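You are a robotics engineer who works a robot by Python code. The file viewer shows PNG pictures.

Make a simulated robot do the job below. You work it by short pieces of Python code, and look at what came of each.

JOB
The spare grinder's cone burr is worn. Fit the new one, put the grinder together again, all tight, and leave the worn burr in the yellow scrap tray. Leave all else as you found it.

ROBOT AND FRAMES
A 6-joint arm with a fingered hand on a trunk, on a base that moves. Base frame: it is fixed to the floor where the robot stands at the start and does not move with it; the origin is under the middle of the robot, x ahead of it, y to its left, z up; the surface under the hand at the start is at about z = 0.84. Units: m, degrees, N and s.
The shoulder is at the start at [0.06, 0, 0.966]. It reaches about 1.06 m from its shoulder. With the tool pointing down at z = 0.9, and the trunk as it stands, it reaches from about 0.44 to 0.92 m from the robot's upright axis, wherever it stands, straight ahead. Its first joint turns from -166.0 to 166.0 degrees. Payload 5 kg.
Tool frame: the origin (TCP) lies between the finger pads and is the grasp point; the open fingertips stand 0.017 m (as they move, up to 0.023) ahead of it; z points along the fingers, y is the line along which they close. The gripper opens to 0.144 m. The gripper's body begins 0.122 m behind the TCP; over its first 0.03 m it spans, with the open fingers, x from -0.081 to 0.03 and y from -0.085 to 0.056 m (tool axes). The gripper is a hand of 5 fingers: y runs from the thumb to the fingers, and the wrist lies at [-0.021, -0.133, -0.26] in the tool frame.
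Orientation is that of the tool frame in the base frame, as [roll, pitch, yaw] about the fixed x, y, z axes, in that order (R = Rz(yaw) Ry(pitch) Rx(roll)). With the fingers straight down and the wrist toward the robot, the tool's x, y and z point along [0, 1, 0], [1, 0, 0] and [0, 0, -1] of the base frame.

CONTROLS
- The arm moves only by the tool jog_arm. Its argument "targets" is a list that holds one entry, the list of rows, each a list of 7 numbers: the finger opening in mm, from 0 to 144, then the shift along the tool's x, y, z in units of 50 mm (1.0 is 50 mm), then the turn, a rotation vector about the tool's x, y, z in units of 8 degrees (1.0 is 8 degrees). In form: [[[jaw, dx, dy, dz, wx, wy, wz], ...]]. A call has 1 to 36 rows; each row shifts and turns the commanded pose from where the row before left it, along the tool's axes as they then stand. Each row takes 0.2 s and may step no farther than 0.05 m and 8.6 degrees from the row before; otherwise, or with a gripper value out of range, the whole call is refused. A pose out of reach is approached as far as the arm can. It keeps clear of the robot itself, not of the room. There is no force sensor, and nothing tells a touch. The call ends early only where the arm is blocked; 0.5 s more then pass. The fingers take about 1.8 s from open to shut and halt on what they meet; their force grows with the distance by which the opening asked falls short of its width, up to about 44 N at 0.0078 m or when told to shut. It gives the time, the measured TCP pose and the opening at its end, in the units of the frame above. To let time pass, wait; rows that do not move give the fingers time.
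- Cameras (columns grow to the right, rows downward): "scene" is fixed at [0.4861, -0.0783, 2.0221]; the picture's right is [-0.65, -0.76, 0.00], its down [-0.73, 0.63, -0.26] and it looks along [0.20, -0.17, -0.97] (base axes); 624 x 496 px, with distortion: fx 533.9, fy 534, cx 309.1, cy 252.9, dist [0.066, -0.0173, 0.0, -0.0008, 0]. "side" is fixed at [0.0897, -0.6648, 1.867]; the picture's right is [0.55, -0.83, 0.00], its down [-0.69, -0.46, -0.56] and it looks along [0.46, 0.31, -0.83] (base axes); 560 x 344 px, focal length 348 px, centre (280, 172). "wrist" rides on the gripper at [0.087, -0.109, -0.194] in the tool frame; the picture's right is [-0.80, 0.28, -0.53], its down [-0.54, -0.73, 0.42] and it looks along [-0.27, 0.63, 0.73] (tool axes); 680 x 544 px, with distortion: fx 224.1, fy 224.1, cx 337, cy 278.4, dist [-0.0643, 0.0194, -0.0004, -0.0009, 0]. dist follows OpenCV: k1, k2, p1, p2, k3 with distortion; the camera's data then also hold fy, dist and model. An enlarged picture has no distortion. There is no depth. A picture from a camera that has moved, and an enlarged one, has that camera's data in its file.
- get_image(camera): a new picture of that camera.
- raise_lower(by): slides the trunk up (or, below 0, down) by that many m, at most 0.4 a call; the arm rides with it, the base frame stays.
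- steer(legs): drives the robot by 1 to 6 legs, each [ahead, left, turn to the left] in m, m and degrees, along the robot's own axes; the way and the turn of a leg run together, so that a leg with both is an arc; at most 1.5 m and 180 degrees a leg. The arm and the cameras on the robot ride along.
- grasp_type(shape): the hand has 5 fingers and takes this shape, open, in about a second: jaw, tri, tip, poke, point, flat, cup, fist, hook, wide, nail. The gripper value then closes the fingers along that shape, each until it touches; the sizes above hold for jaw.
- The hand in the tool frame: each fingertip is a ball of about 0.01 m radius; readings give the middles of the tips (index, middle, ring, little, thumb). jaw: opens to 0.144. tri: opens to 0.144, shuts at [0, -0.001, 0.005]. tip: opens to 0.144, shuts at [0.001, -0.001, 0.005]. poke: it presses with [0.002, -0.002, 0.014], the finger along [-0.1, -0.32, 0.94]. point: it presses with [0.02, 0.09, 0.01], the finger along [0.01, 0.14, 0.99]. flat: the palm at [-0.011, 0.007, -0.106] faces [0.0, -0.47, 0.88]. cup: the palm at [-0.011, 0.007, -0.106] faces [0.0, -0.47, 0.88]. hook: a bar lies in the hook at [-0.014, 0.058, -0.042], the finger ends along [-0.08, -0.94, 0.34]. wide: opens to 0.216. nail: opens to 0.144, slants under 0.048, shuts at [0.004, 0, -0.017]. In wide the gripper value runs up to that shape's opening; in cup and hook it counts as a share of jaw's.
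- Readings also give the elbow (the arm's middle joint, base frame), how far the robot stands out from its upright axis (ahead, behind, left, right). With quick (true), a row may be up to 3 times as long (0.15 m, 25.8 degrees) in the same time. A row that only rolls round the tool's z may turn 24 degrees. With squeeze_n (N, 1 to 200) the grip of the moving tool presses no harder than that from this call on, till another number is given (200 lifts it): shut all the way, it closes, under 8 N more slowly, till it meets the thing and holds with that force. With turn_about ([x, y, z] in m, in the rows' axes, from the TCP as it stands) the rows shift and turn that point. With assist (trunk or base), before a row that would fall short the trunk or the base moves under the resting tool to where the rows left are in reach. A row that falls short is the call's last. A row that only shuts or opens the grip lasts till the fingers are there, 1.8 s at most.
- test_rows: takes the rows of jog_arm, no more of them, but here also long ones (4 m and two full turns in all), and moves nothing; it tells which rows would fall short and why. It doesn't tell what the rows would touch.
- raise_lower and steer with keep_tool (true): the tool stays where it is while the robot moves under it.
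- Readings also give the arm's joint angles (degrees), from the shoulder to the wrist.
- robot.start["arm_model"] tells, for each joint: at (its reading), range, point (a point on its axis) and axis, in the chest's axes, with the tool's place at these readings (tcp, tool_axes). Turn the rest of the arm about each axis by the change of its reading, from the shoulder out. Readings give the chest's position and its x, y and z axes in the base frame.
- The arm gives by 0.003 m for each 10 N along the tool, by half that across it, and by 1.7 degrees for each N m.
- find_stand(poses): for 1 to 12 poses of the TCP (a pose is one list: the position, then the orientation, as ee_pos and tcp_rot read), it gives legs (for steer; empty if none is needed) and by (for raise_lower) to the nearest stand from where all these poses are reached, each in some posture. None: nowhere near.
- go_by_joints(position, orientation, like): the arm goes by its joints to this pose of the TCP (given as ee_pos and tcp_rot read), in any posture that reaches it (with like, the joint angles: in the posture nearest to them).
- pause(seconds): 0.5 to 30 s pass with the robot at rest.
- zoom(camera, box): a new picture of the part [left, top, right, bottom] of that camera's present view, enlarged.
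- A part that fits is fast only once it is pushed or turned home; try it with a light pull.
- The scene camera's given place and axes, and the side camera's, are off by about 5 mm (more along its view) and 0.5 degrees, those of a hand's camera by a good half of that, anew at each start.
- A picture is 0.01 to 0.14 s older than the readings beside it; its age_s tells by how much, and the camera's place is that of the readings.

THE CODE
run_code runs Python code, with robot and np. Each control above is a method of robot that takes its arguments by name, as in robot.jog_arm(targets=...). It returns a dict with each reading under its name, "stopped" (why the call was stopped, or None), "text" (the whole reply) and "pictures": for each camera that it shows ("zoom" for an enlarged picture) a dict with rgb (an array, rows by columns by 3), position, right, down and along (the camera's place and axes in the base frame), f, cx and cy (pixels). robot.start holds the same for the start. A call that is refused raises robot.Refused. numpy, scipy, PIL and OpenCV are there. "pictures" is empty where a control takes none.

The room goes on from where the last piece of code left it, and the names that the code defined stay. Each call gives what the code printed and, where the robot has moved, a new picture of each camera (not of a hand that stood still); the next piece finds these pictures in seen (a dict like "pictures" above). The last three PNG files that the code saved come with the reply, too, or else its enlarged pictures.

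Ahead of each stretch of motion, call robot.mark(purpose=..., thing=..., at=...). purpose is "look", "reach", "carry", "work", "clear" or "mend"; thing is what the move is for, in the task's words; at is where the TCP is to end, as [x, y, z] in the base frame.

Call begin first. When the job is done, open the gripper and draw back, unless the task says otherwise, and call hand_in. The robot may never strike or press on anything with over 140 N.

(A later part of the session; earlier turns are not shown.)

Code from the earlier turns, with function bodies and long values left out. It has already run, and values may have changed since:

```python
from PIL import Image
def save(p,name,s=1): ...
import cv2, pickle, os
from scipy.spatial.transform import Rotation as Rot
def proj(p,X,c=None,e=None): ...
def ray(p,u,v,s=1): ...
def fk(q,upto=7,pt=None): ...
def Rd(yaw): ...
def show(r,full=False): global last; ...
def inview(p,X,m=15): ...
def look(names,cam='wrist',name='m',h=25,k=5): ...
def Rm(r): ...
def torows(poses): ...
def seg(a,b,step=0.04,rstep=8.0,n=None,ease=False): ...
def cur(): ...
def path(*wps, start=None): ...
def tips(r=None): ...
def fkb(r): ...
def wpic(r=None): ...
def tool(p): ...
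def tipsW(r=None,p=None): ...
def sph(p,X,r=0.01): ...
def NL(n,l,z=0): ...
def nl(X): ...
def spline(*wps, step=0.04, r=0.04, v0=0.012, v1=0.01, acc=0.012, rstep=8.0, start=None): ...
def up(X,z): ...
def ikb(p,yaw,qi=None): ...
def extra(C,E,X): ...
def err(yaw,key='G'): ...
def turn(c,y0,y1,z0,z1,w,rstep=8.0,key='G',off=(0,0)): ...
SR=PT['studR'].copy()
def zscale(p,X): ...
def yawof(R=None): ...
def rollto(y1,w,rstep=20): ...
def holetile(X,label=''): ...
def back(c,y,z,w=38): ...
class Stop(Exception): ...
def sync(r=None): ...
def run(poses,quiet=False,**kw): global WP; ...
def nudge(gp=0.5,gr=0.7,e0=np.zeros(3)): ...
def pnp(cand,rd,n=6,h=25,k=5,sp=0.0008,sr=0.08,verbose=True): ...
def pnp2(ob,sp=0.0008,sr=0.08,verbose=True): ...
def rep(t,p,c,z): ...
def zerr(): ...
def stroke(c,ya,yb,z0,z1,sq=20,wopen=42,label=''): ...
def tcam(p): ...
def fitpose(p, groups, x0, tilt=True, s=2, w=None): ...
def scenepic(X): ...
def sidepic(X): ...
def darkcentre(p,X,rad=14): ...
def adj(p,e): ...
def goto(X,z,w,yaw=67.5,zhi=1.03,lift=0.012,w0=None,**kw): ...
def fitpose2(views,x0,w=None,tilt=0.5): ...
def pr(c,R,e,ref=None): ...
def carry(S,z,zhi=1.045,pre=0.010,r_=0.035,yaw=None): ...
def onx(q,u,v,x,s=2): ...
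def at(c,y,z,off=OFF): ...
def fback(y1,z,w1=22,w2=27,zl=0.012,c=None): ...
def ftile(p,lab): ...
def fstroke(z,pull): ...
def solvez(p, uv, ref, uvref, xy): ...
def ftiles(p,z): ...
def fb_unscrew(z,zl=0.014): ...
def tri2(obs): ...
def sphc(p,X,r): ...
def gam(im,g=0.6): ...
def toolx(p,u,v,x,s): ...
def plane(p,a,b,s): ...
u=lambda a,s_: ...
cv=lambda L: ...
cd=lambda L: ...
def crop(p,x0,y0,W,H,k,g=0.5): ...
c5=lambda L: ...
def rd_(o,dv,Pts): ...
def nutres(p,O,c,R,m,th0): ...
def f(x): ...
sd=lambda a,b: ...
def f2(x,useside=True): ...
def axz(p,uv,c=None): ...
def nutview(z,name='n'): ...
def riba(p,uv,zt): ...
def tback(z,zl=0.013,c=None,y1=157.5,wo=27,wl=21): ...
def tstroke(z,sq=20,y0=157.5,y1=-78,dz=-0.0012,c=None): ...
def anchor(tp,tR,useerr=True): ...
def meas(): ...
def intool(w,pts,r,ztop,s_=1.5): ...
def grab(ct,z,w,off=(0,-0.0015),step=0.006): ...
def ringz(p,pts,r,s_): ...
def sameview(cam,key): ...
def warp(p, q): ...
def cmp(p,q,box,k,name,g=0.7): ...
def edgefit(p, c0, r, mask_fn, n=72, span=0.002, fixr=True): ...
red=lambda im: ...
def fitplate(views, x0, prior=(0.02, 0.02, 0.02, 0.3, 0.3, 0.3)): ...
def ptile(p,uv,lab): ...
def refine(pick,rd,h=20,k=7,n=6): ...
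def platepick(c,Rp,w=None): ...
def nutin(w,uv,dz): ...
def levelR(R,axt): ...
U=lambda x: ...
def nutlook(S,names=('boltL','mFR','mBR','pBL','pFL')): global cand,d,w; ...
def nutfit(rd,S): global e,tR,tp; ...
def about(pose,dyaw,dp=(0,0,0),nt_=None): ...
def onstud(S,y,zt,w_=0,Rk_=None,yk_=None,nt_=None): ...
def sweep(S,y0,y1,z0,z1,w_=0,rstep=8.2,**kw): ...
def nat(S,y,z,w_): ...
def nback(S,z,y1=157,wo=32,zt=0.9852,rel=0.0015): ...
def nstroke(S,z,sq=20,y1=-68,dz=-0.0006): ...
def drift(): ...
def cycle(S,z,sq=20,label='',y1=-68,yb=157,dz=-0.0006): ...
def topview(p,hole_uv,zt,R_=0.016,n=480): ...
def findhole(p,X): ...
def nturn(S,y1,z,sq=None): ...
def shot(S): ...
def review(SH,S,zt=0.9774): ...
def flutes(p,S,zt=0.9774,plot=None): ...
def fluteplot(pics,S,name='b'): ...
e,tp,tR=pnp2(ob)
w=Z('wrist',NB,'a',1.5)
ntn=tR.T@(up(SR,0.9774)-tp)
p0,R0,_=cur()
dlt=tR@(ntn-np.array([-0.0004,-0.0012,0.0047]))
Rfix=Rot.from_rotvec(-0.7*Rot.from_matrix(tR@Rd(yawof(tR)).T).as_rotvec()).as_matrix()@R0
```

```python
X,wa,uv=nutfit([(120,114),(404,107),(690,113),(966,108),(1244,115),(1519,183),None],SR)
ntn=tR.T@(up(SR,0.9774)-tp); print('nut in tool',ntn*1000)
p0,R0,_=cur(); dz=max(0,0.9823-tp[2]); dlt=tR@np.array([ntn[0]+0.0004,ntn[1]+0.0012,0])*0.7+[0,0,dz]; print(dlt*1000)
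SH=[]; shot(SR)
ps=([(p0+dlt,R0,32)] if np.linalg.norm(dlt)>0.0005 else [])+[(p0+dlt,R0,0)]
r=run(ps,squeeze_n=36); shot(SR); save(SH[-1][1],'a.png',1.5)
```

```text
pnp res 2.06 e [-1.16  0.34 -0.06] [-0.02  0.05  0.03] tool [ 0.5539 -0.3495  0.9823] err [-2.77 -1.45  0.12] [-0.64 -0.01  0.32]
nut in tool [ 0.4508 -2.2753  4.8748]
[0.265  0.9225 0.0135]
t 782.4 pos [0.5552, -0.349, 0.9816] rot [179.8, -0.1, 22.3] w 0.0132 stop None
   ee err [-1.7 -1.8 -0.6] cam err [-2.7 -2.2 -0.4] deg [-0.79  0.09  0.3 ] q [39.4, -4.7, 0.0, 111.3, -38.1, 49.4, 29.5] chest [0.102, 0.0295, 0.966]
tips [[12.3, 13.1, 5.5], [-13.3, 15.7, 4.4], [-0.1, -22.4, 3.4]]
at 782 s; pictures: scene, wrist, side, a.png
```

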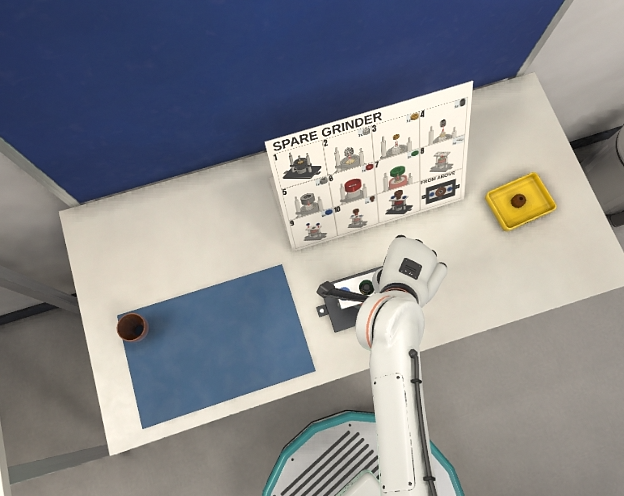

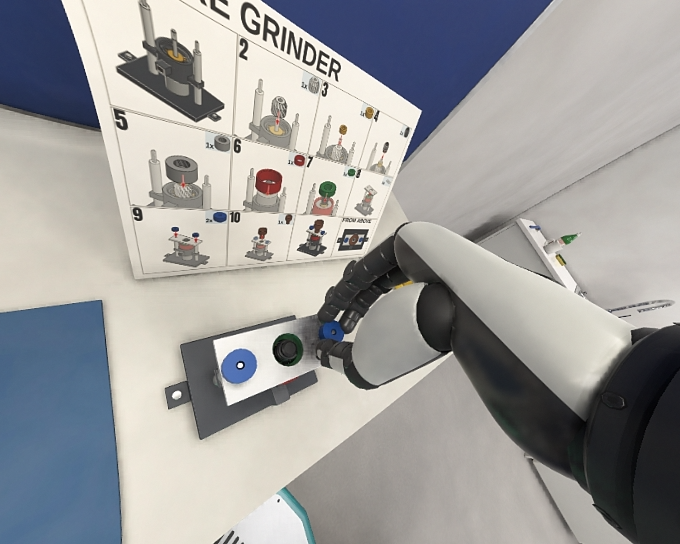

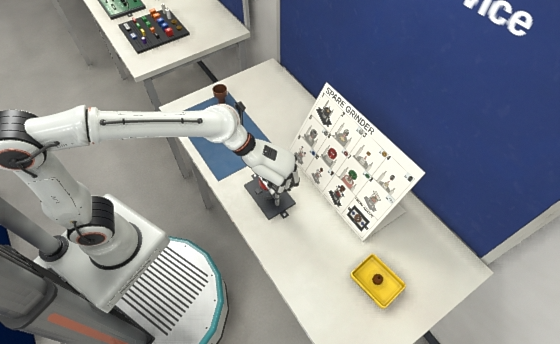

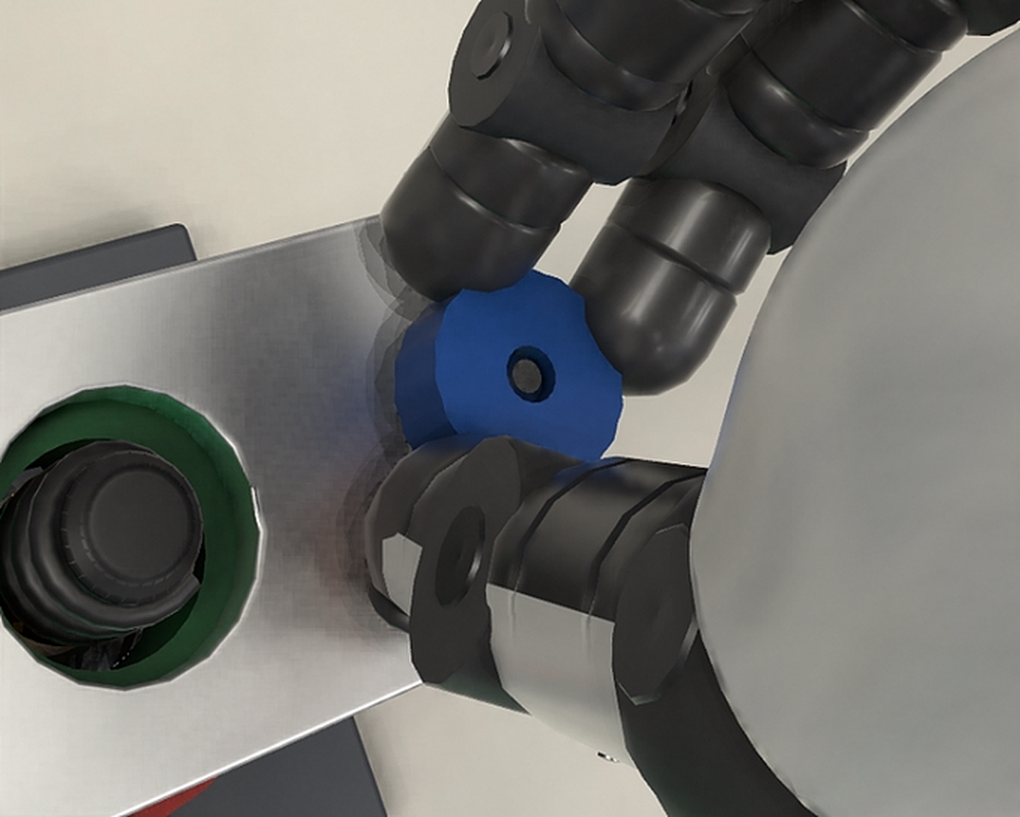

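```python
b=cur(); yb_=yawof(); off0=b[0]-nat(SR,yb_,0.9825,0)[0]; print(off0*1000)
def fin(y):
    k=(y+70)/(yb_+70); k=max(0,k)**1.3; R=Rot.from_rotvec([0,0,np.radians(y-yb_)]).as_matrix()@b[1]
    return (nat(SR,y,0.9825,0)[0]+off0*[k,k,1],R,0)
r=run([fin(yb_-8*k) for k in range(1,5)],squeeze_n=38); shot(SR)
for k in range(5,8):
    r=run([fin(yb_-8*k)],squeeze_n=42); shot(SR)
    if r['grip_width']<0.0105: break
fluteplot([x[1] for x in SH[1:]],SR,'c'); save(SH[-1][1],'a.png',1.5); Image.fromarray(np.hstack([x[2] for x in SH[2:]])).save('b.png')
```

```text
[ 3.9394  1.0438 -0.6557]
t 784.4 pos [0.5517, -0.3495, 0.9837] rot [179.9, -0.4, -9.9] w 0.0114 stop None
   ee err [-3.2 -2.   1.3] cam err [-2.5 -1.  -0.5] deg [-0.55  0.04  0.11] q [32.0, 2.3, 0.0, 103.6, -59.5, 75.2, 61.4] chest [0.1023, 0.0295, 0.966]
tips [[12.4, 13.7, 5.5], [-12.9, 11.8, 3.9], [-0.1, -22.4, 3.4]]
t 785.1 pos [0.5517, -0.3491, 0.9837] rot [179.7, -0.6, -17.8] w 0.0114 stop None
   ee err [-2.7 -1.6  1.3] cam err [-3.7  0.2 -0.1] deg [-0.71  0.17  0.22] q [30.8, 4.7, 0.0, 100.9, -62.6, 82.1, 66.3] chest [0.1025, 0.0294, 0.966]
tips [[13.5, 12.8, 5.7], [-12.9, 11.8, 3.9], [-1.7, -20.7, 4.4]]
t 785.8 pos [0.5522, -0.3479, 0.982] rot [179.8, -0.7, -25.8] w 0.0108 stop None
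   ee err [-1.8 -0.4 -0.4] cam err [-2.   0.4 -1. ] deg [-0.59  0.01  0.22] q [30.2, 7.4, 0.0, 97.7, -64.8, 89.1, 70.1] chest [0.1024, 0.0297, 0.966]
tips [[17.9, 9.8, 5.1], [-12.9, 11.8, 3.9], [-1.7, -20.5, 3.1]]
t 786.5 pos [0.5521, -0.3478, 0.9834] rot [179.8, -0.6, -34.0] w 0.0081 stop None
   ee err [-1.5 -0.3  0.9] cam err [-2.2  0.5  0.6] deg [-0.63  0.22 -0.1 ] q [29.7, 10.6, 0.0, 93.7, -67.1, 96.8, 73.1] chest [0.1024, 0.029, 0.9655]
tips [[18.8, 5.9, 3.3], [-12.8, 13.2, 4.9], [-2.1, -19.6, 2.5]]
at 786 s; pictures: scene, wrist, side, c.png, a.png, b.png
```

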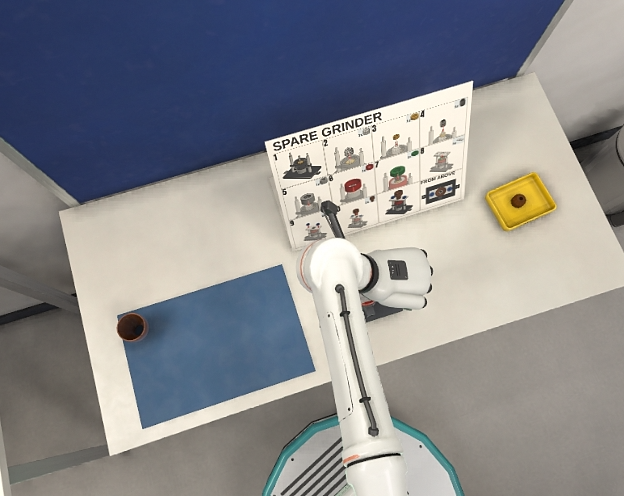

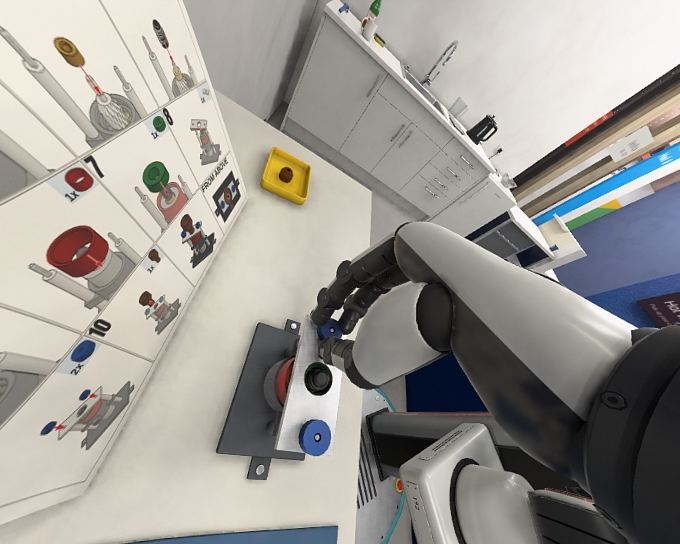

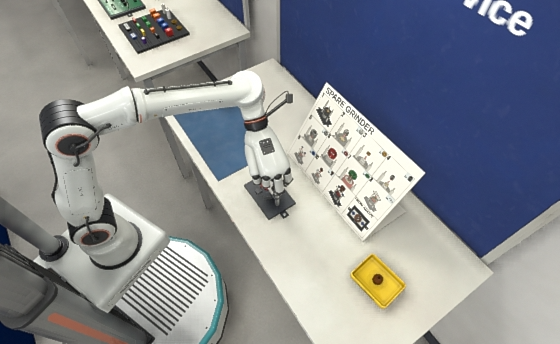

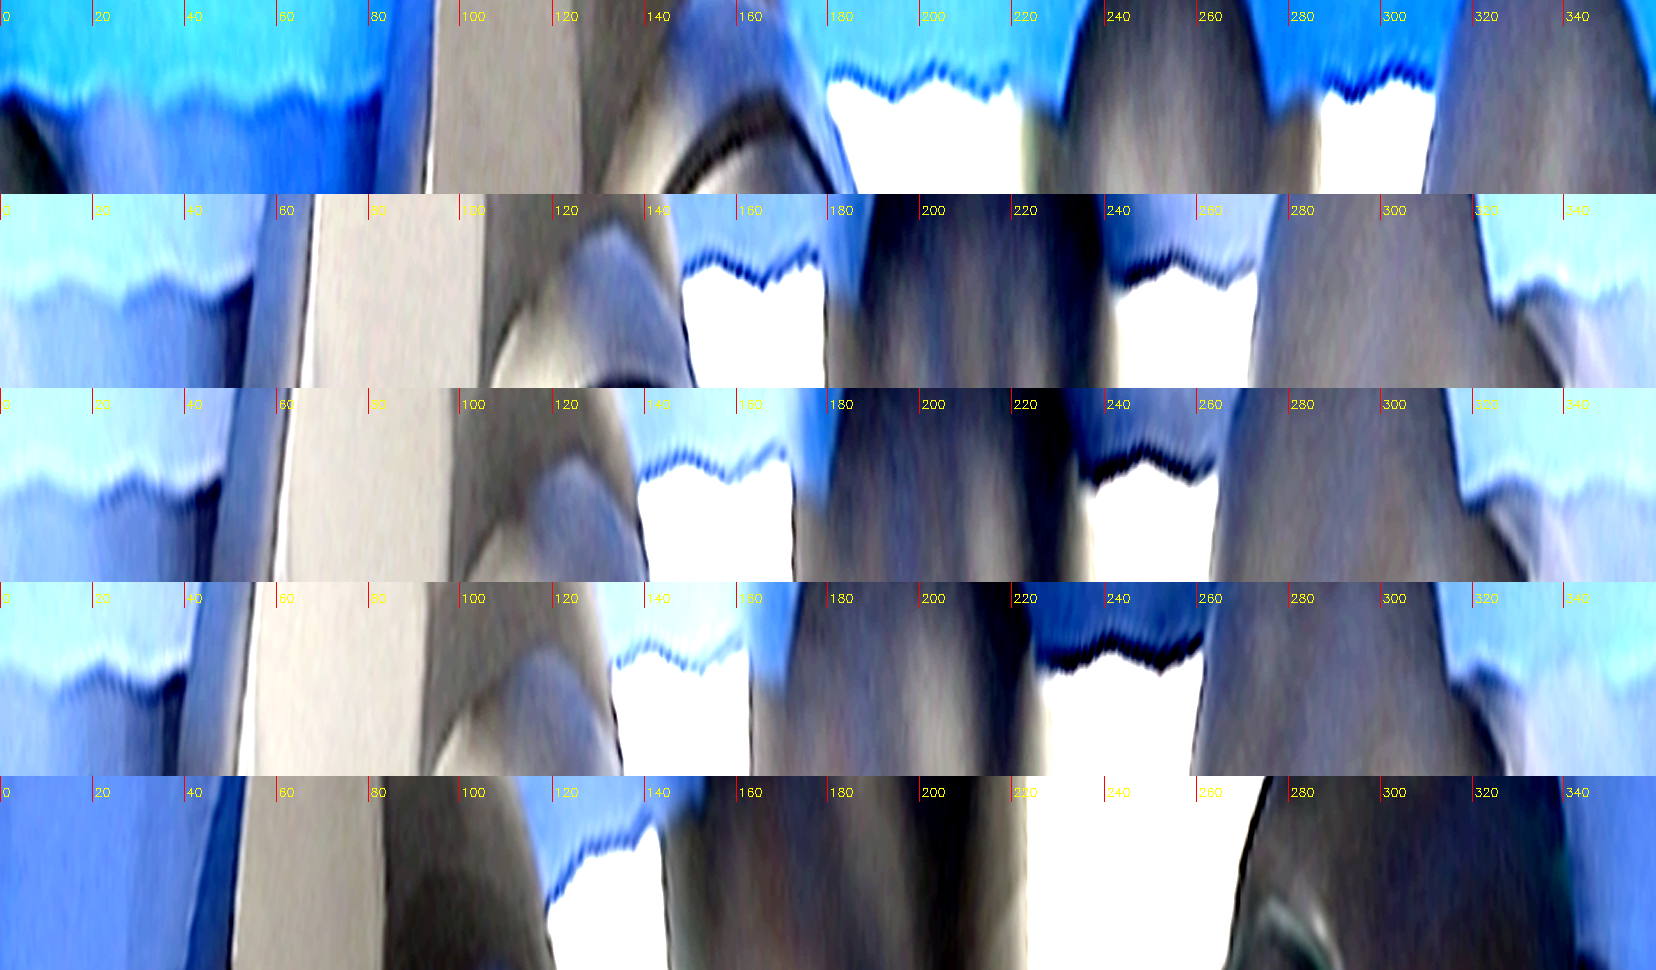

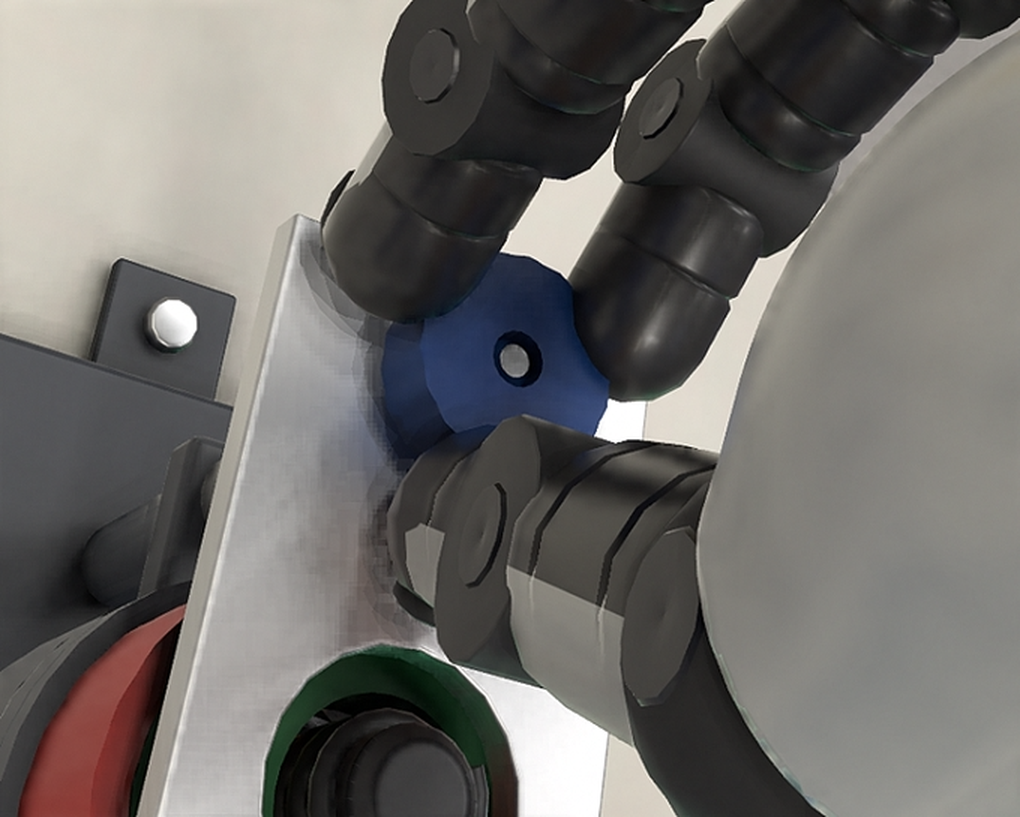

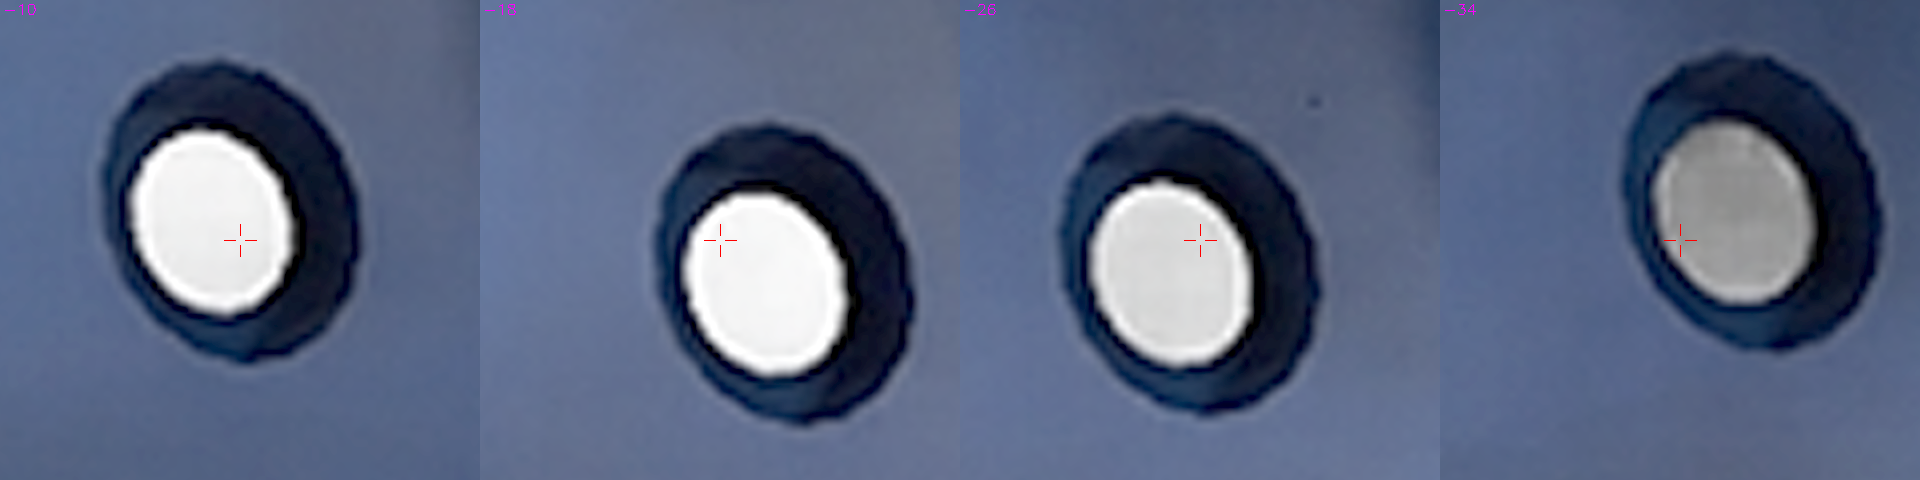

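```python
_findhole=findhole
def findhole(p,X):
    im=np.asarray(p['rgb']).astype(float); q=proj(p,X); x0,y0=int(q[0]),int(q[1]); h=40
    sub=im[y0-h:y0+h,x0-h:x0+h]; g=sub.mean(2); sat=sub[...,2]-sub[...,0]
    # stud tip: the unsaturated blob nearest the middle
    m=((sat<0.25*np.median(sat))&(g>20)).astype('uint8'); m=cv2.morphologyEx(m,cv2.MORPH_OPEN,np.ones((5,5),'uint8'))
    n,lab,st,ce=cv2.connectedComponentsWithStats(m); ok=[i for i in range(1,n) if 200<st[i,4]<520]
    i=min(ok,key=lambda i:np.linalg.norm(ce[i]-h)); return ce[i]+[x0-h,y0-h]+np.array([19,-10])/8
fluteplot([x[1] for x in SH[2:]],SR,'c')
```

```text
at 786 s; pictures: c.png
```

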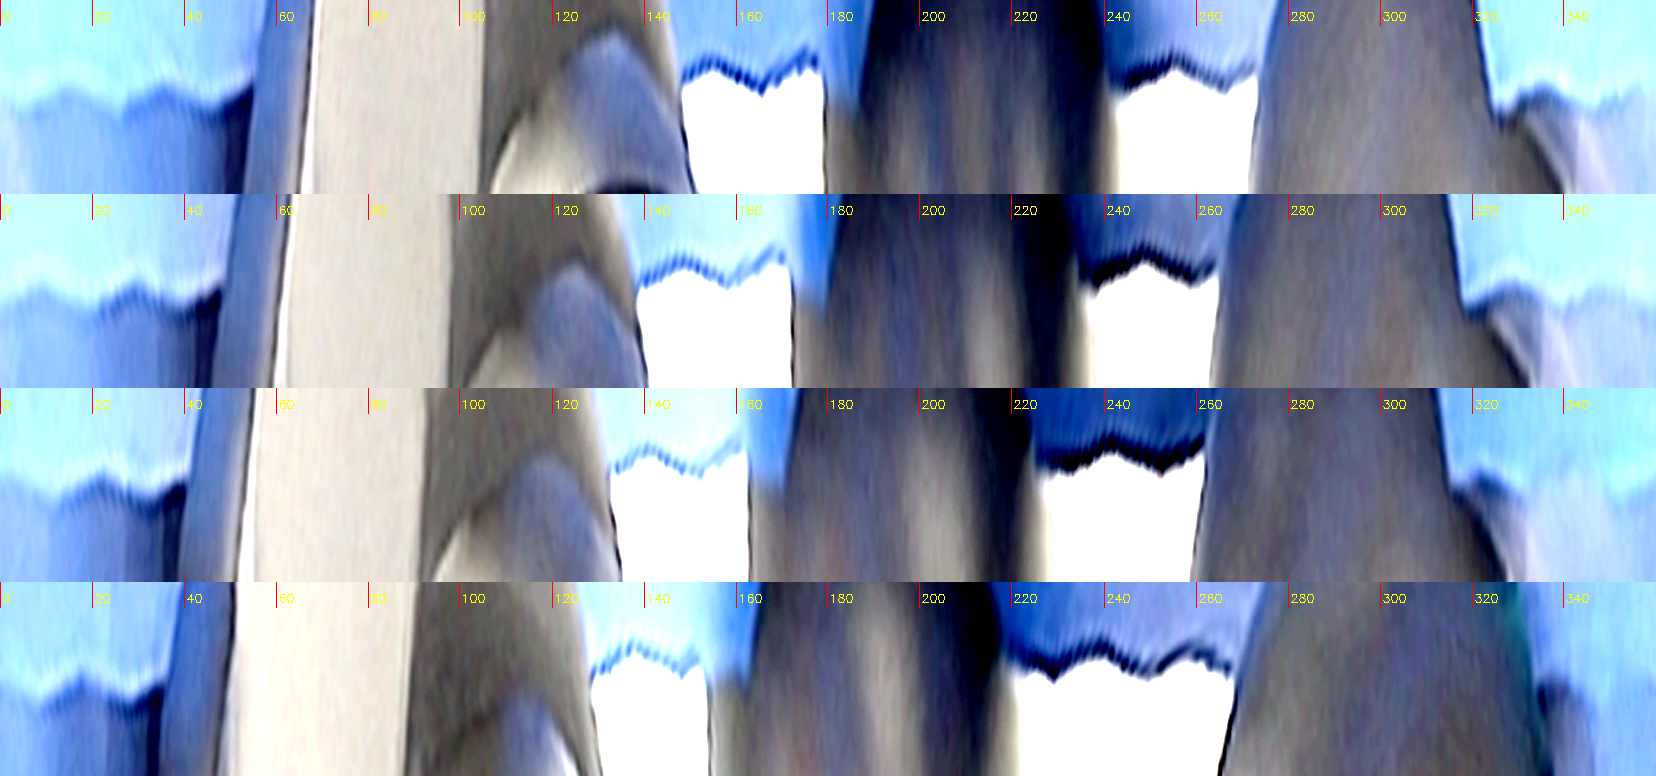

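```python
p0,R0,_=cur()
r=run([(p0,R0,30),(p0,R0,30)],quiet=True); print('drift',(drift()*1000).round(1))
nutlook(SR,('boltL','studL','mBR','feed','studR','boltR')); save(w,'a.png',1.5)
```

```text
t 788.7 pos [0.5524, -0.3499, 0.984] rot [179.9, -0.6, -34.1] w 0.0289 stop None
   ee err [-1.2 -2.4  1.5] cam err [-3.1  0.1 -0.6] deg [-0.69  0.17 -0.12] q [29.9, 10.6, 0.0, 93.7, -67.0, 96.7, 73.1] chest [0.1022, 0.0286, 0.9655]
drift [-2.1 -1.7  1.1]
at 789 s; pictures: scene, wrist, side, m.png, a.png
```

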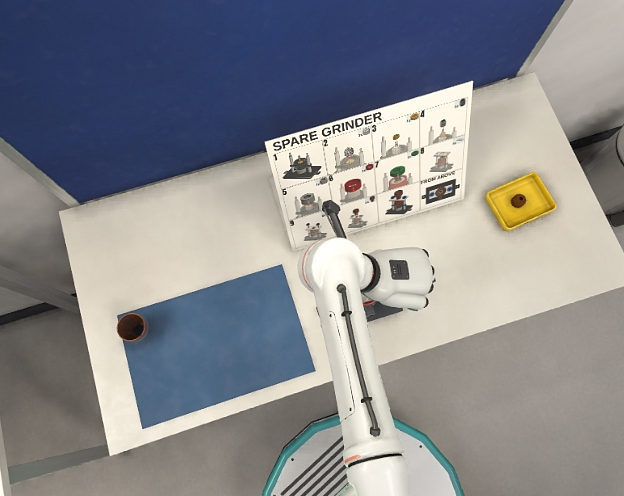

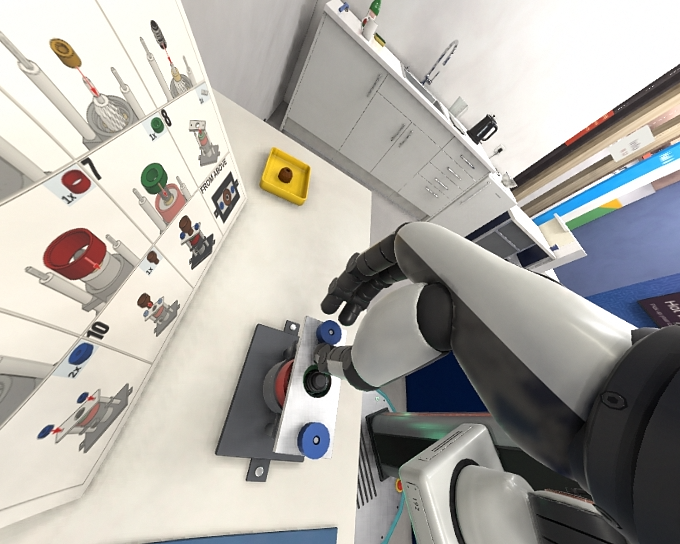

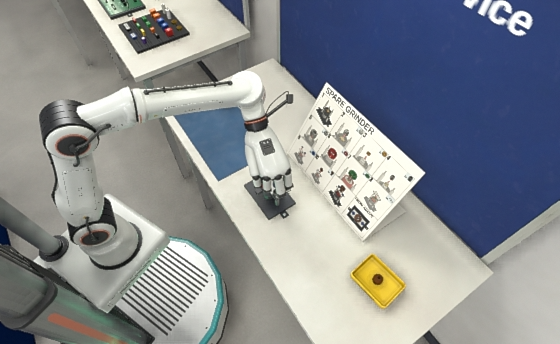

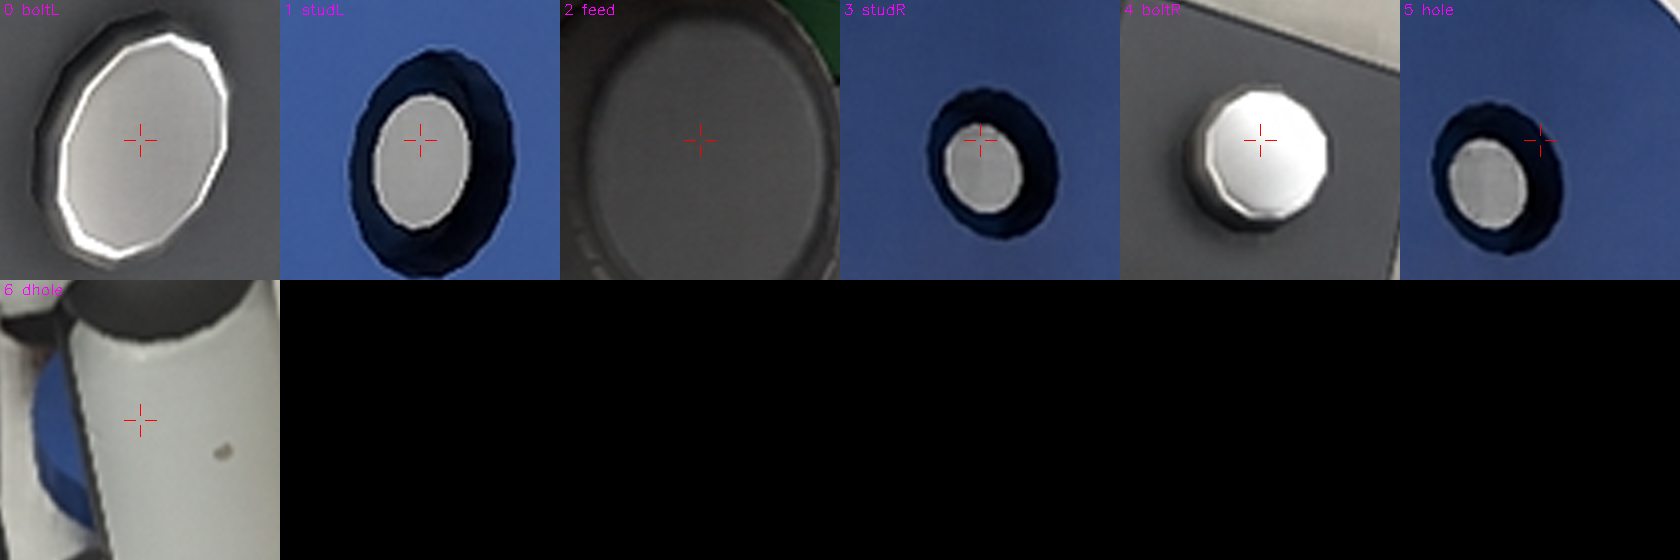

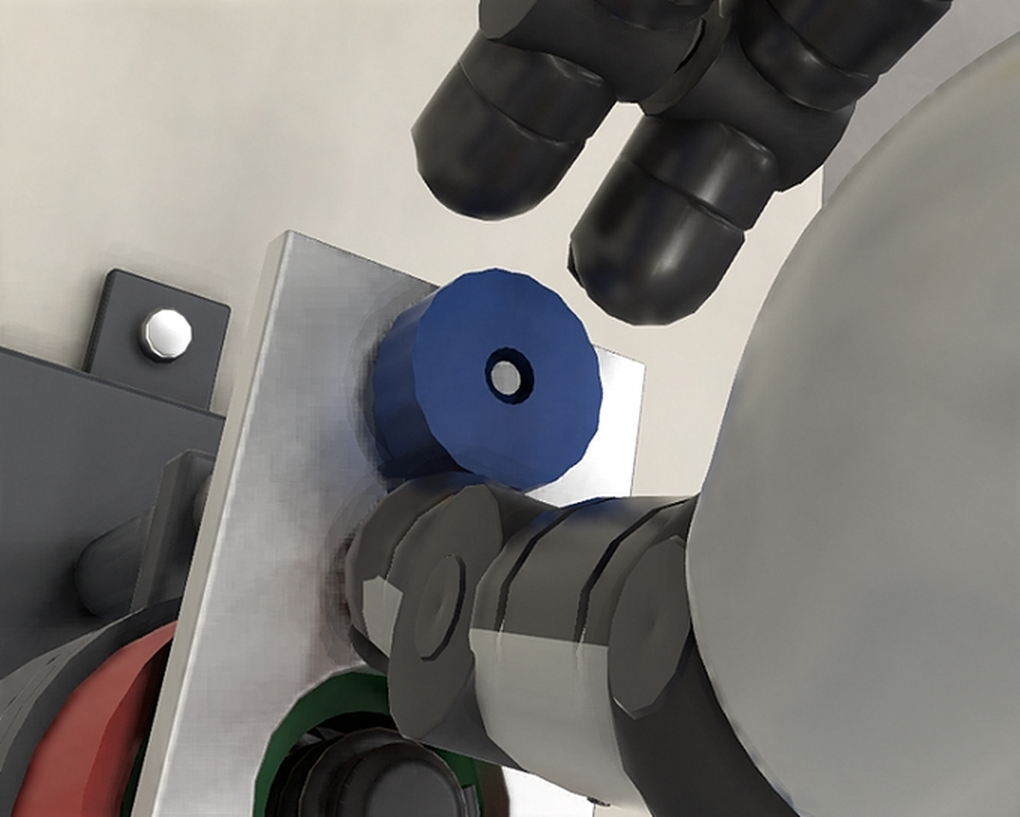

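```python
X,wa,uv=nutfit([(144,144),(422,162),(705,160),(983,169),(1266,154),(1498,178),None],SR)
ntn=tR.T@(up(SR,0.9774)-tp); print('nut in tool',ntn*1000)
want=np.array([-0.0007,-0.0012,0.0046]); p0,R0,_=cur(); dlt=tR@(ntn-want); print(dlt*1000)
SH=[]; shot(SR)
r=run([(p0+dlt,R0,30),(p0+dlt,R0,0)],squeeze_n=38); shot(SR)
b=cur()
if r['grip_width']<0.017:
    for k in range(1,5):
        r=run([about(b,-8*k,(-0.0003*k,0,0),nt_=want)],squeeze_n=38 if k<3 else 42); shot(SR)
        if r['grip_width']<0.0095: break
fluteplot([x[1] for x in SH[:1]+SH[2:]],SR,'c'); save(SH[-1][1],'a.png',1.5); Image.fromarray(np.hstack([x[2] for x in SH[2:]])).save('b.png')
```

```text
pnp res 1.25 e [ 0.47 -1.09  1.09] [ 0.08 -0.02  0.05] tool [ 0.5511 -0.3483  0.9828] err [-2.48 -0.84  0.36] [-0.61  0.15 -0.06]
nut in tool [ 1.3337 -2.2157  5.4418]
[ 2.2583 -0.3052 -0.8264]
t 790.0 pos [0.5526, -0.3496, 0.9826] rot [179.8, -0.6, -34.1] w 0.0172 stop None
   ee err [-3.2 -1.8  1. ] cam err [-2.9 -1.7  0.3] deg [-0.69  0.11 -0.13] q [29.9, 10.9, 0.0, 93.4, -67.0, 96.7, 73.1] chest [0.1021, 0.0285, 0.9654]
tips [[12.7, 14.1, 5.9], [-13.0, 16.4, 6.1], [-0.2, -25.0, 4.6]]
Traceback (most recent call last):
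  File "code272", line 11, in <module>
    fluteplot([x[1] for x in SH[:1]+SH[2:]],SR,'c'); save(SH[-1][1],'a.png',1.5); Image.fromarray(np.hstack([x[2] for x in SH[2:]])).save('b.png')
                                                                                                  ~~~~~~~~~^^^^^^^^^^^^^^^^^^^^^^^^
ValueError: need at least one array to concatenate
at 790 s; pictures: scene, wrist, side, c.png, a.png
```

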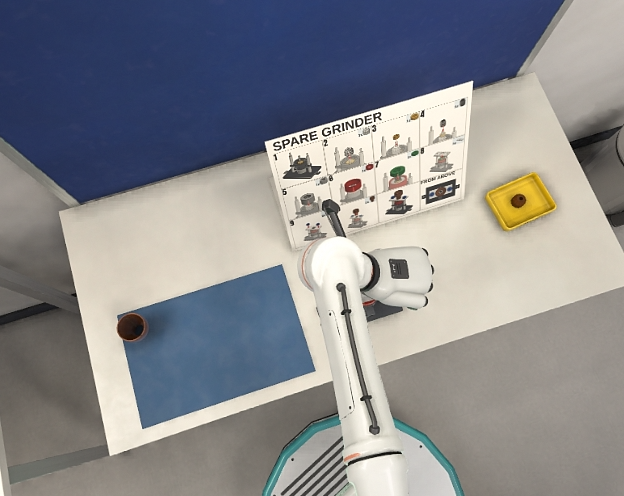

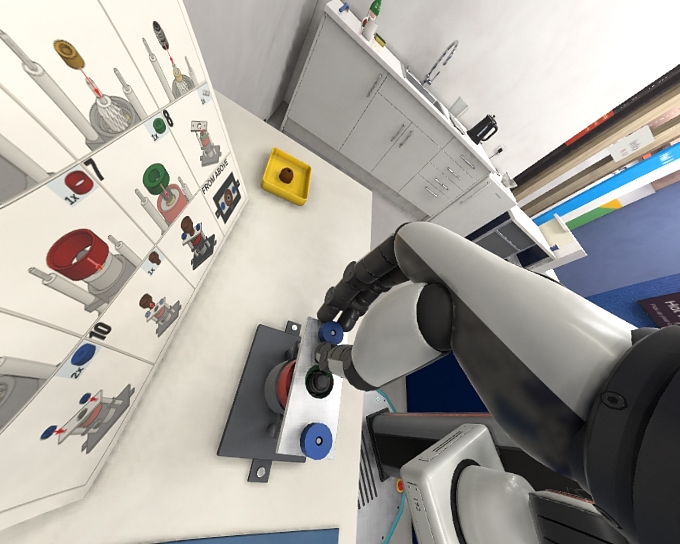

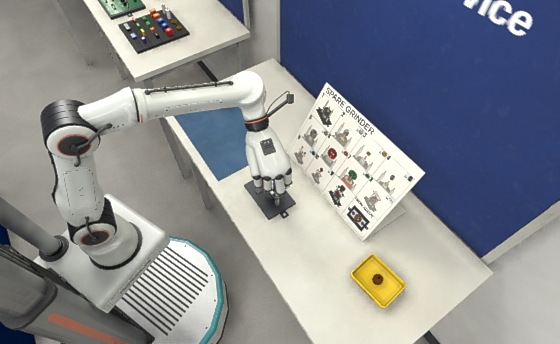

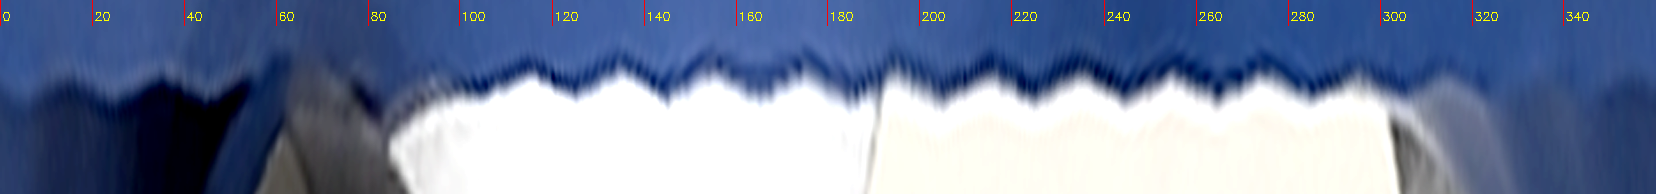

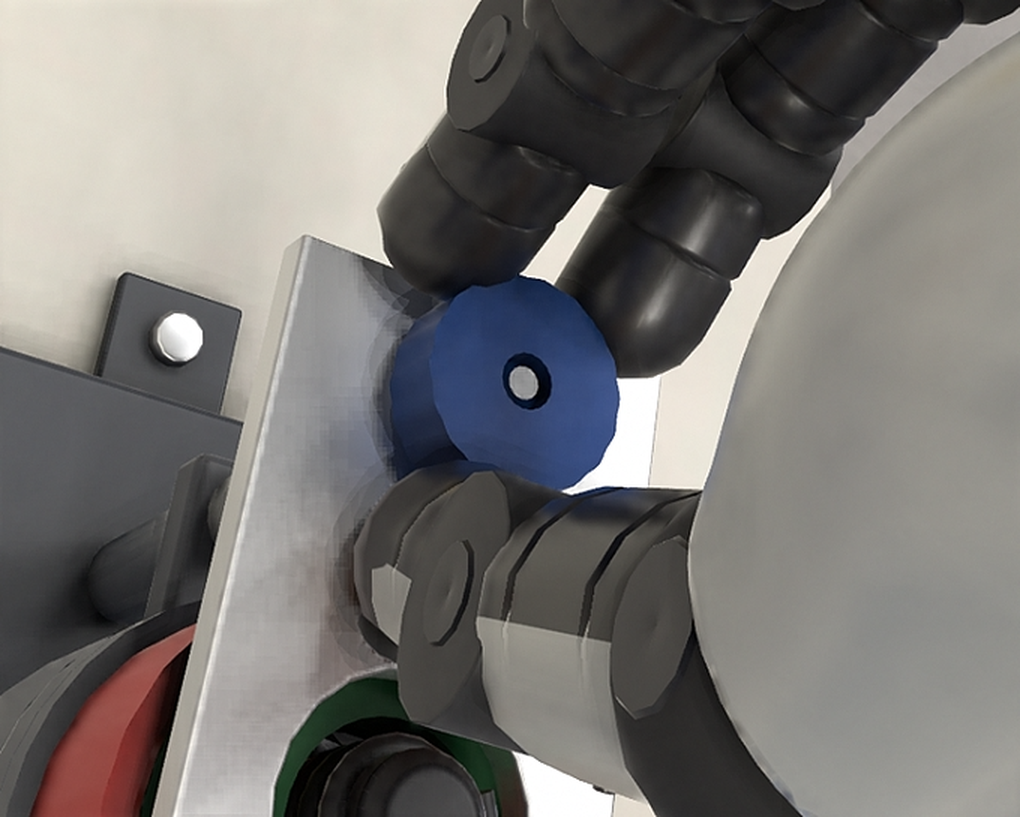

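```python
b=cur()
for k in range(1,5):
    ps=([b] if k==1 else [])+[about(b,-8*k,(-0.0003*k,0,0),nt_=want)]
    r=run(ps,squeeze_n=38 if k<3 else 42); shot(SR)
    if r['grip_width']<0.0095: break
fluteplot([x[1] for x in SH[:1]+SH[2:]],SR,'c'); save(SH[-1][1],'a.png',1.5); Image.fromarray(np.hstack([x[2] for x in SH[2:]])).save('b.png')
```

```text
t 790.9 pos [0.5531, -0.3494, 0.9821] rot [179.9, -0.9, -42.1] w 0.0135 stop None
   ee err [-2.2 -1.6  0.5] cam err [-2.2 -2.1 -0.2] deg [-0.51  0.03 -0.15] q [29.8, 13.9, 0.0, 89.5, -68.9, 103.9, 75.9] chest [0.1024, 0.0285, 0.9655]
tips [[13.0, 12.4, 4.5], [-11.7, 14.9, 4.5], [-0.7, -22.4, 3.1]]
t 791.7 pos [0.5549, -0.3495, 0.9816] rot [-179.8, -0.7, -49.8] w 0.0128 stop None
   ee err [ 0.1 -1.8 -0. ] cam err [-1.7 -1.5 -0.8] deg [-0.39 -0.09  0.24] q [30.2, 16.9, 0.0, 85.6, -70.4, 110.7, 77.7] chest [0.1043, 0.0292, 0.9646]
tips [[12.3, 10.6, 4.7], [-12.5, 16.1, 4.6], [-3.6, -21.3, 3.0]]
t 792.4 pos [0.5516, -0.3477, 0.9812] rot [180.0, -1.0, -57.9] w 0.0113 stop None
   ee err [-2.8 -0.1 -0.4] cam err [-1.8 -0.6 -1.7] deg [-0.62  0.1   0.14] q [30.4, 19.8, 0.0, 81.8, -72.6, 118.1, 79.7] chest [0.1029, 0.0287, 0.967]
tips [[12.6, 12.9, 6.1], [-10.7, 15.2, 5.1], [0.3, -21.2, 2.3]]
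t 792.9 pos [0.5517, -0.3481, 0.9812] rot [-179.7, -0.8, -66.0] w 0.0114 stop None
   ee err [-2.2 -0.6 -0.4] cam err [-1.3 -0.6 -1.4] deg [-0.47 -0.07  0.05] q [31.2, 22.6, 0.0, 77.6, -74.4, 125.4, 80.9] chest [0.104, 0.0298, 0.9658]
tips [[14.3, 12.1, 4.9], [-10.7, 15.2, 5.1], [-1.9, -20.5, 4.0]]
at 793 s; pictures: scene, wrist, side, c.png, a.png, b.png
```

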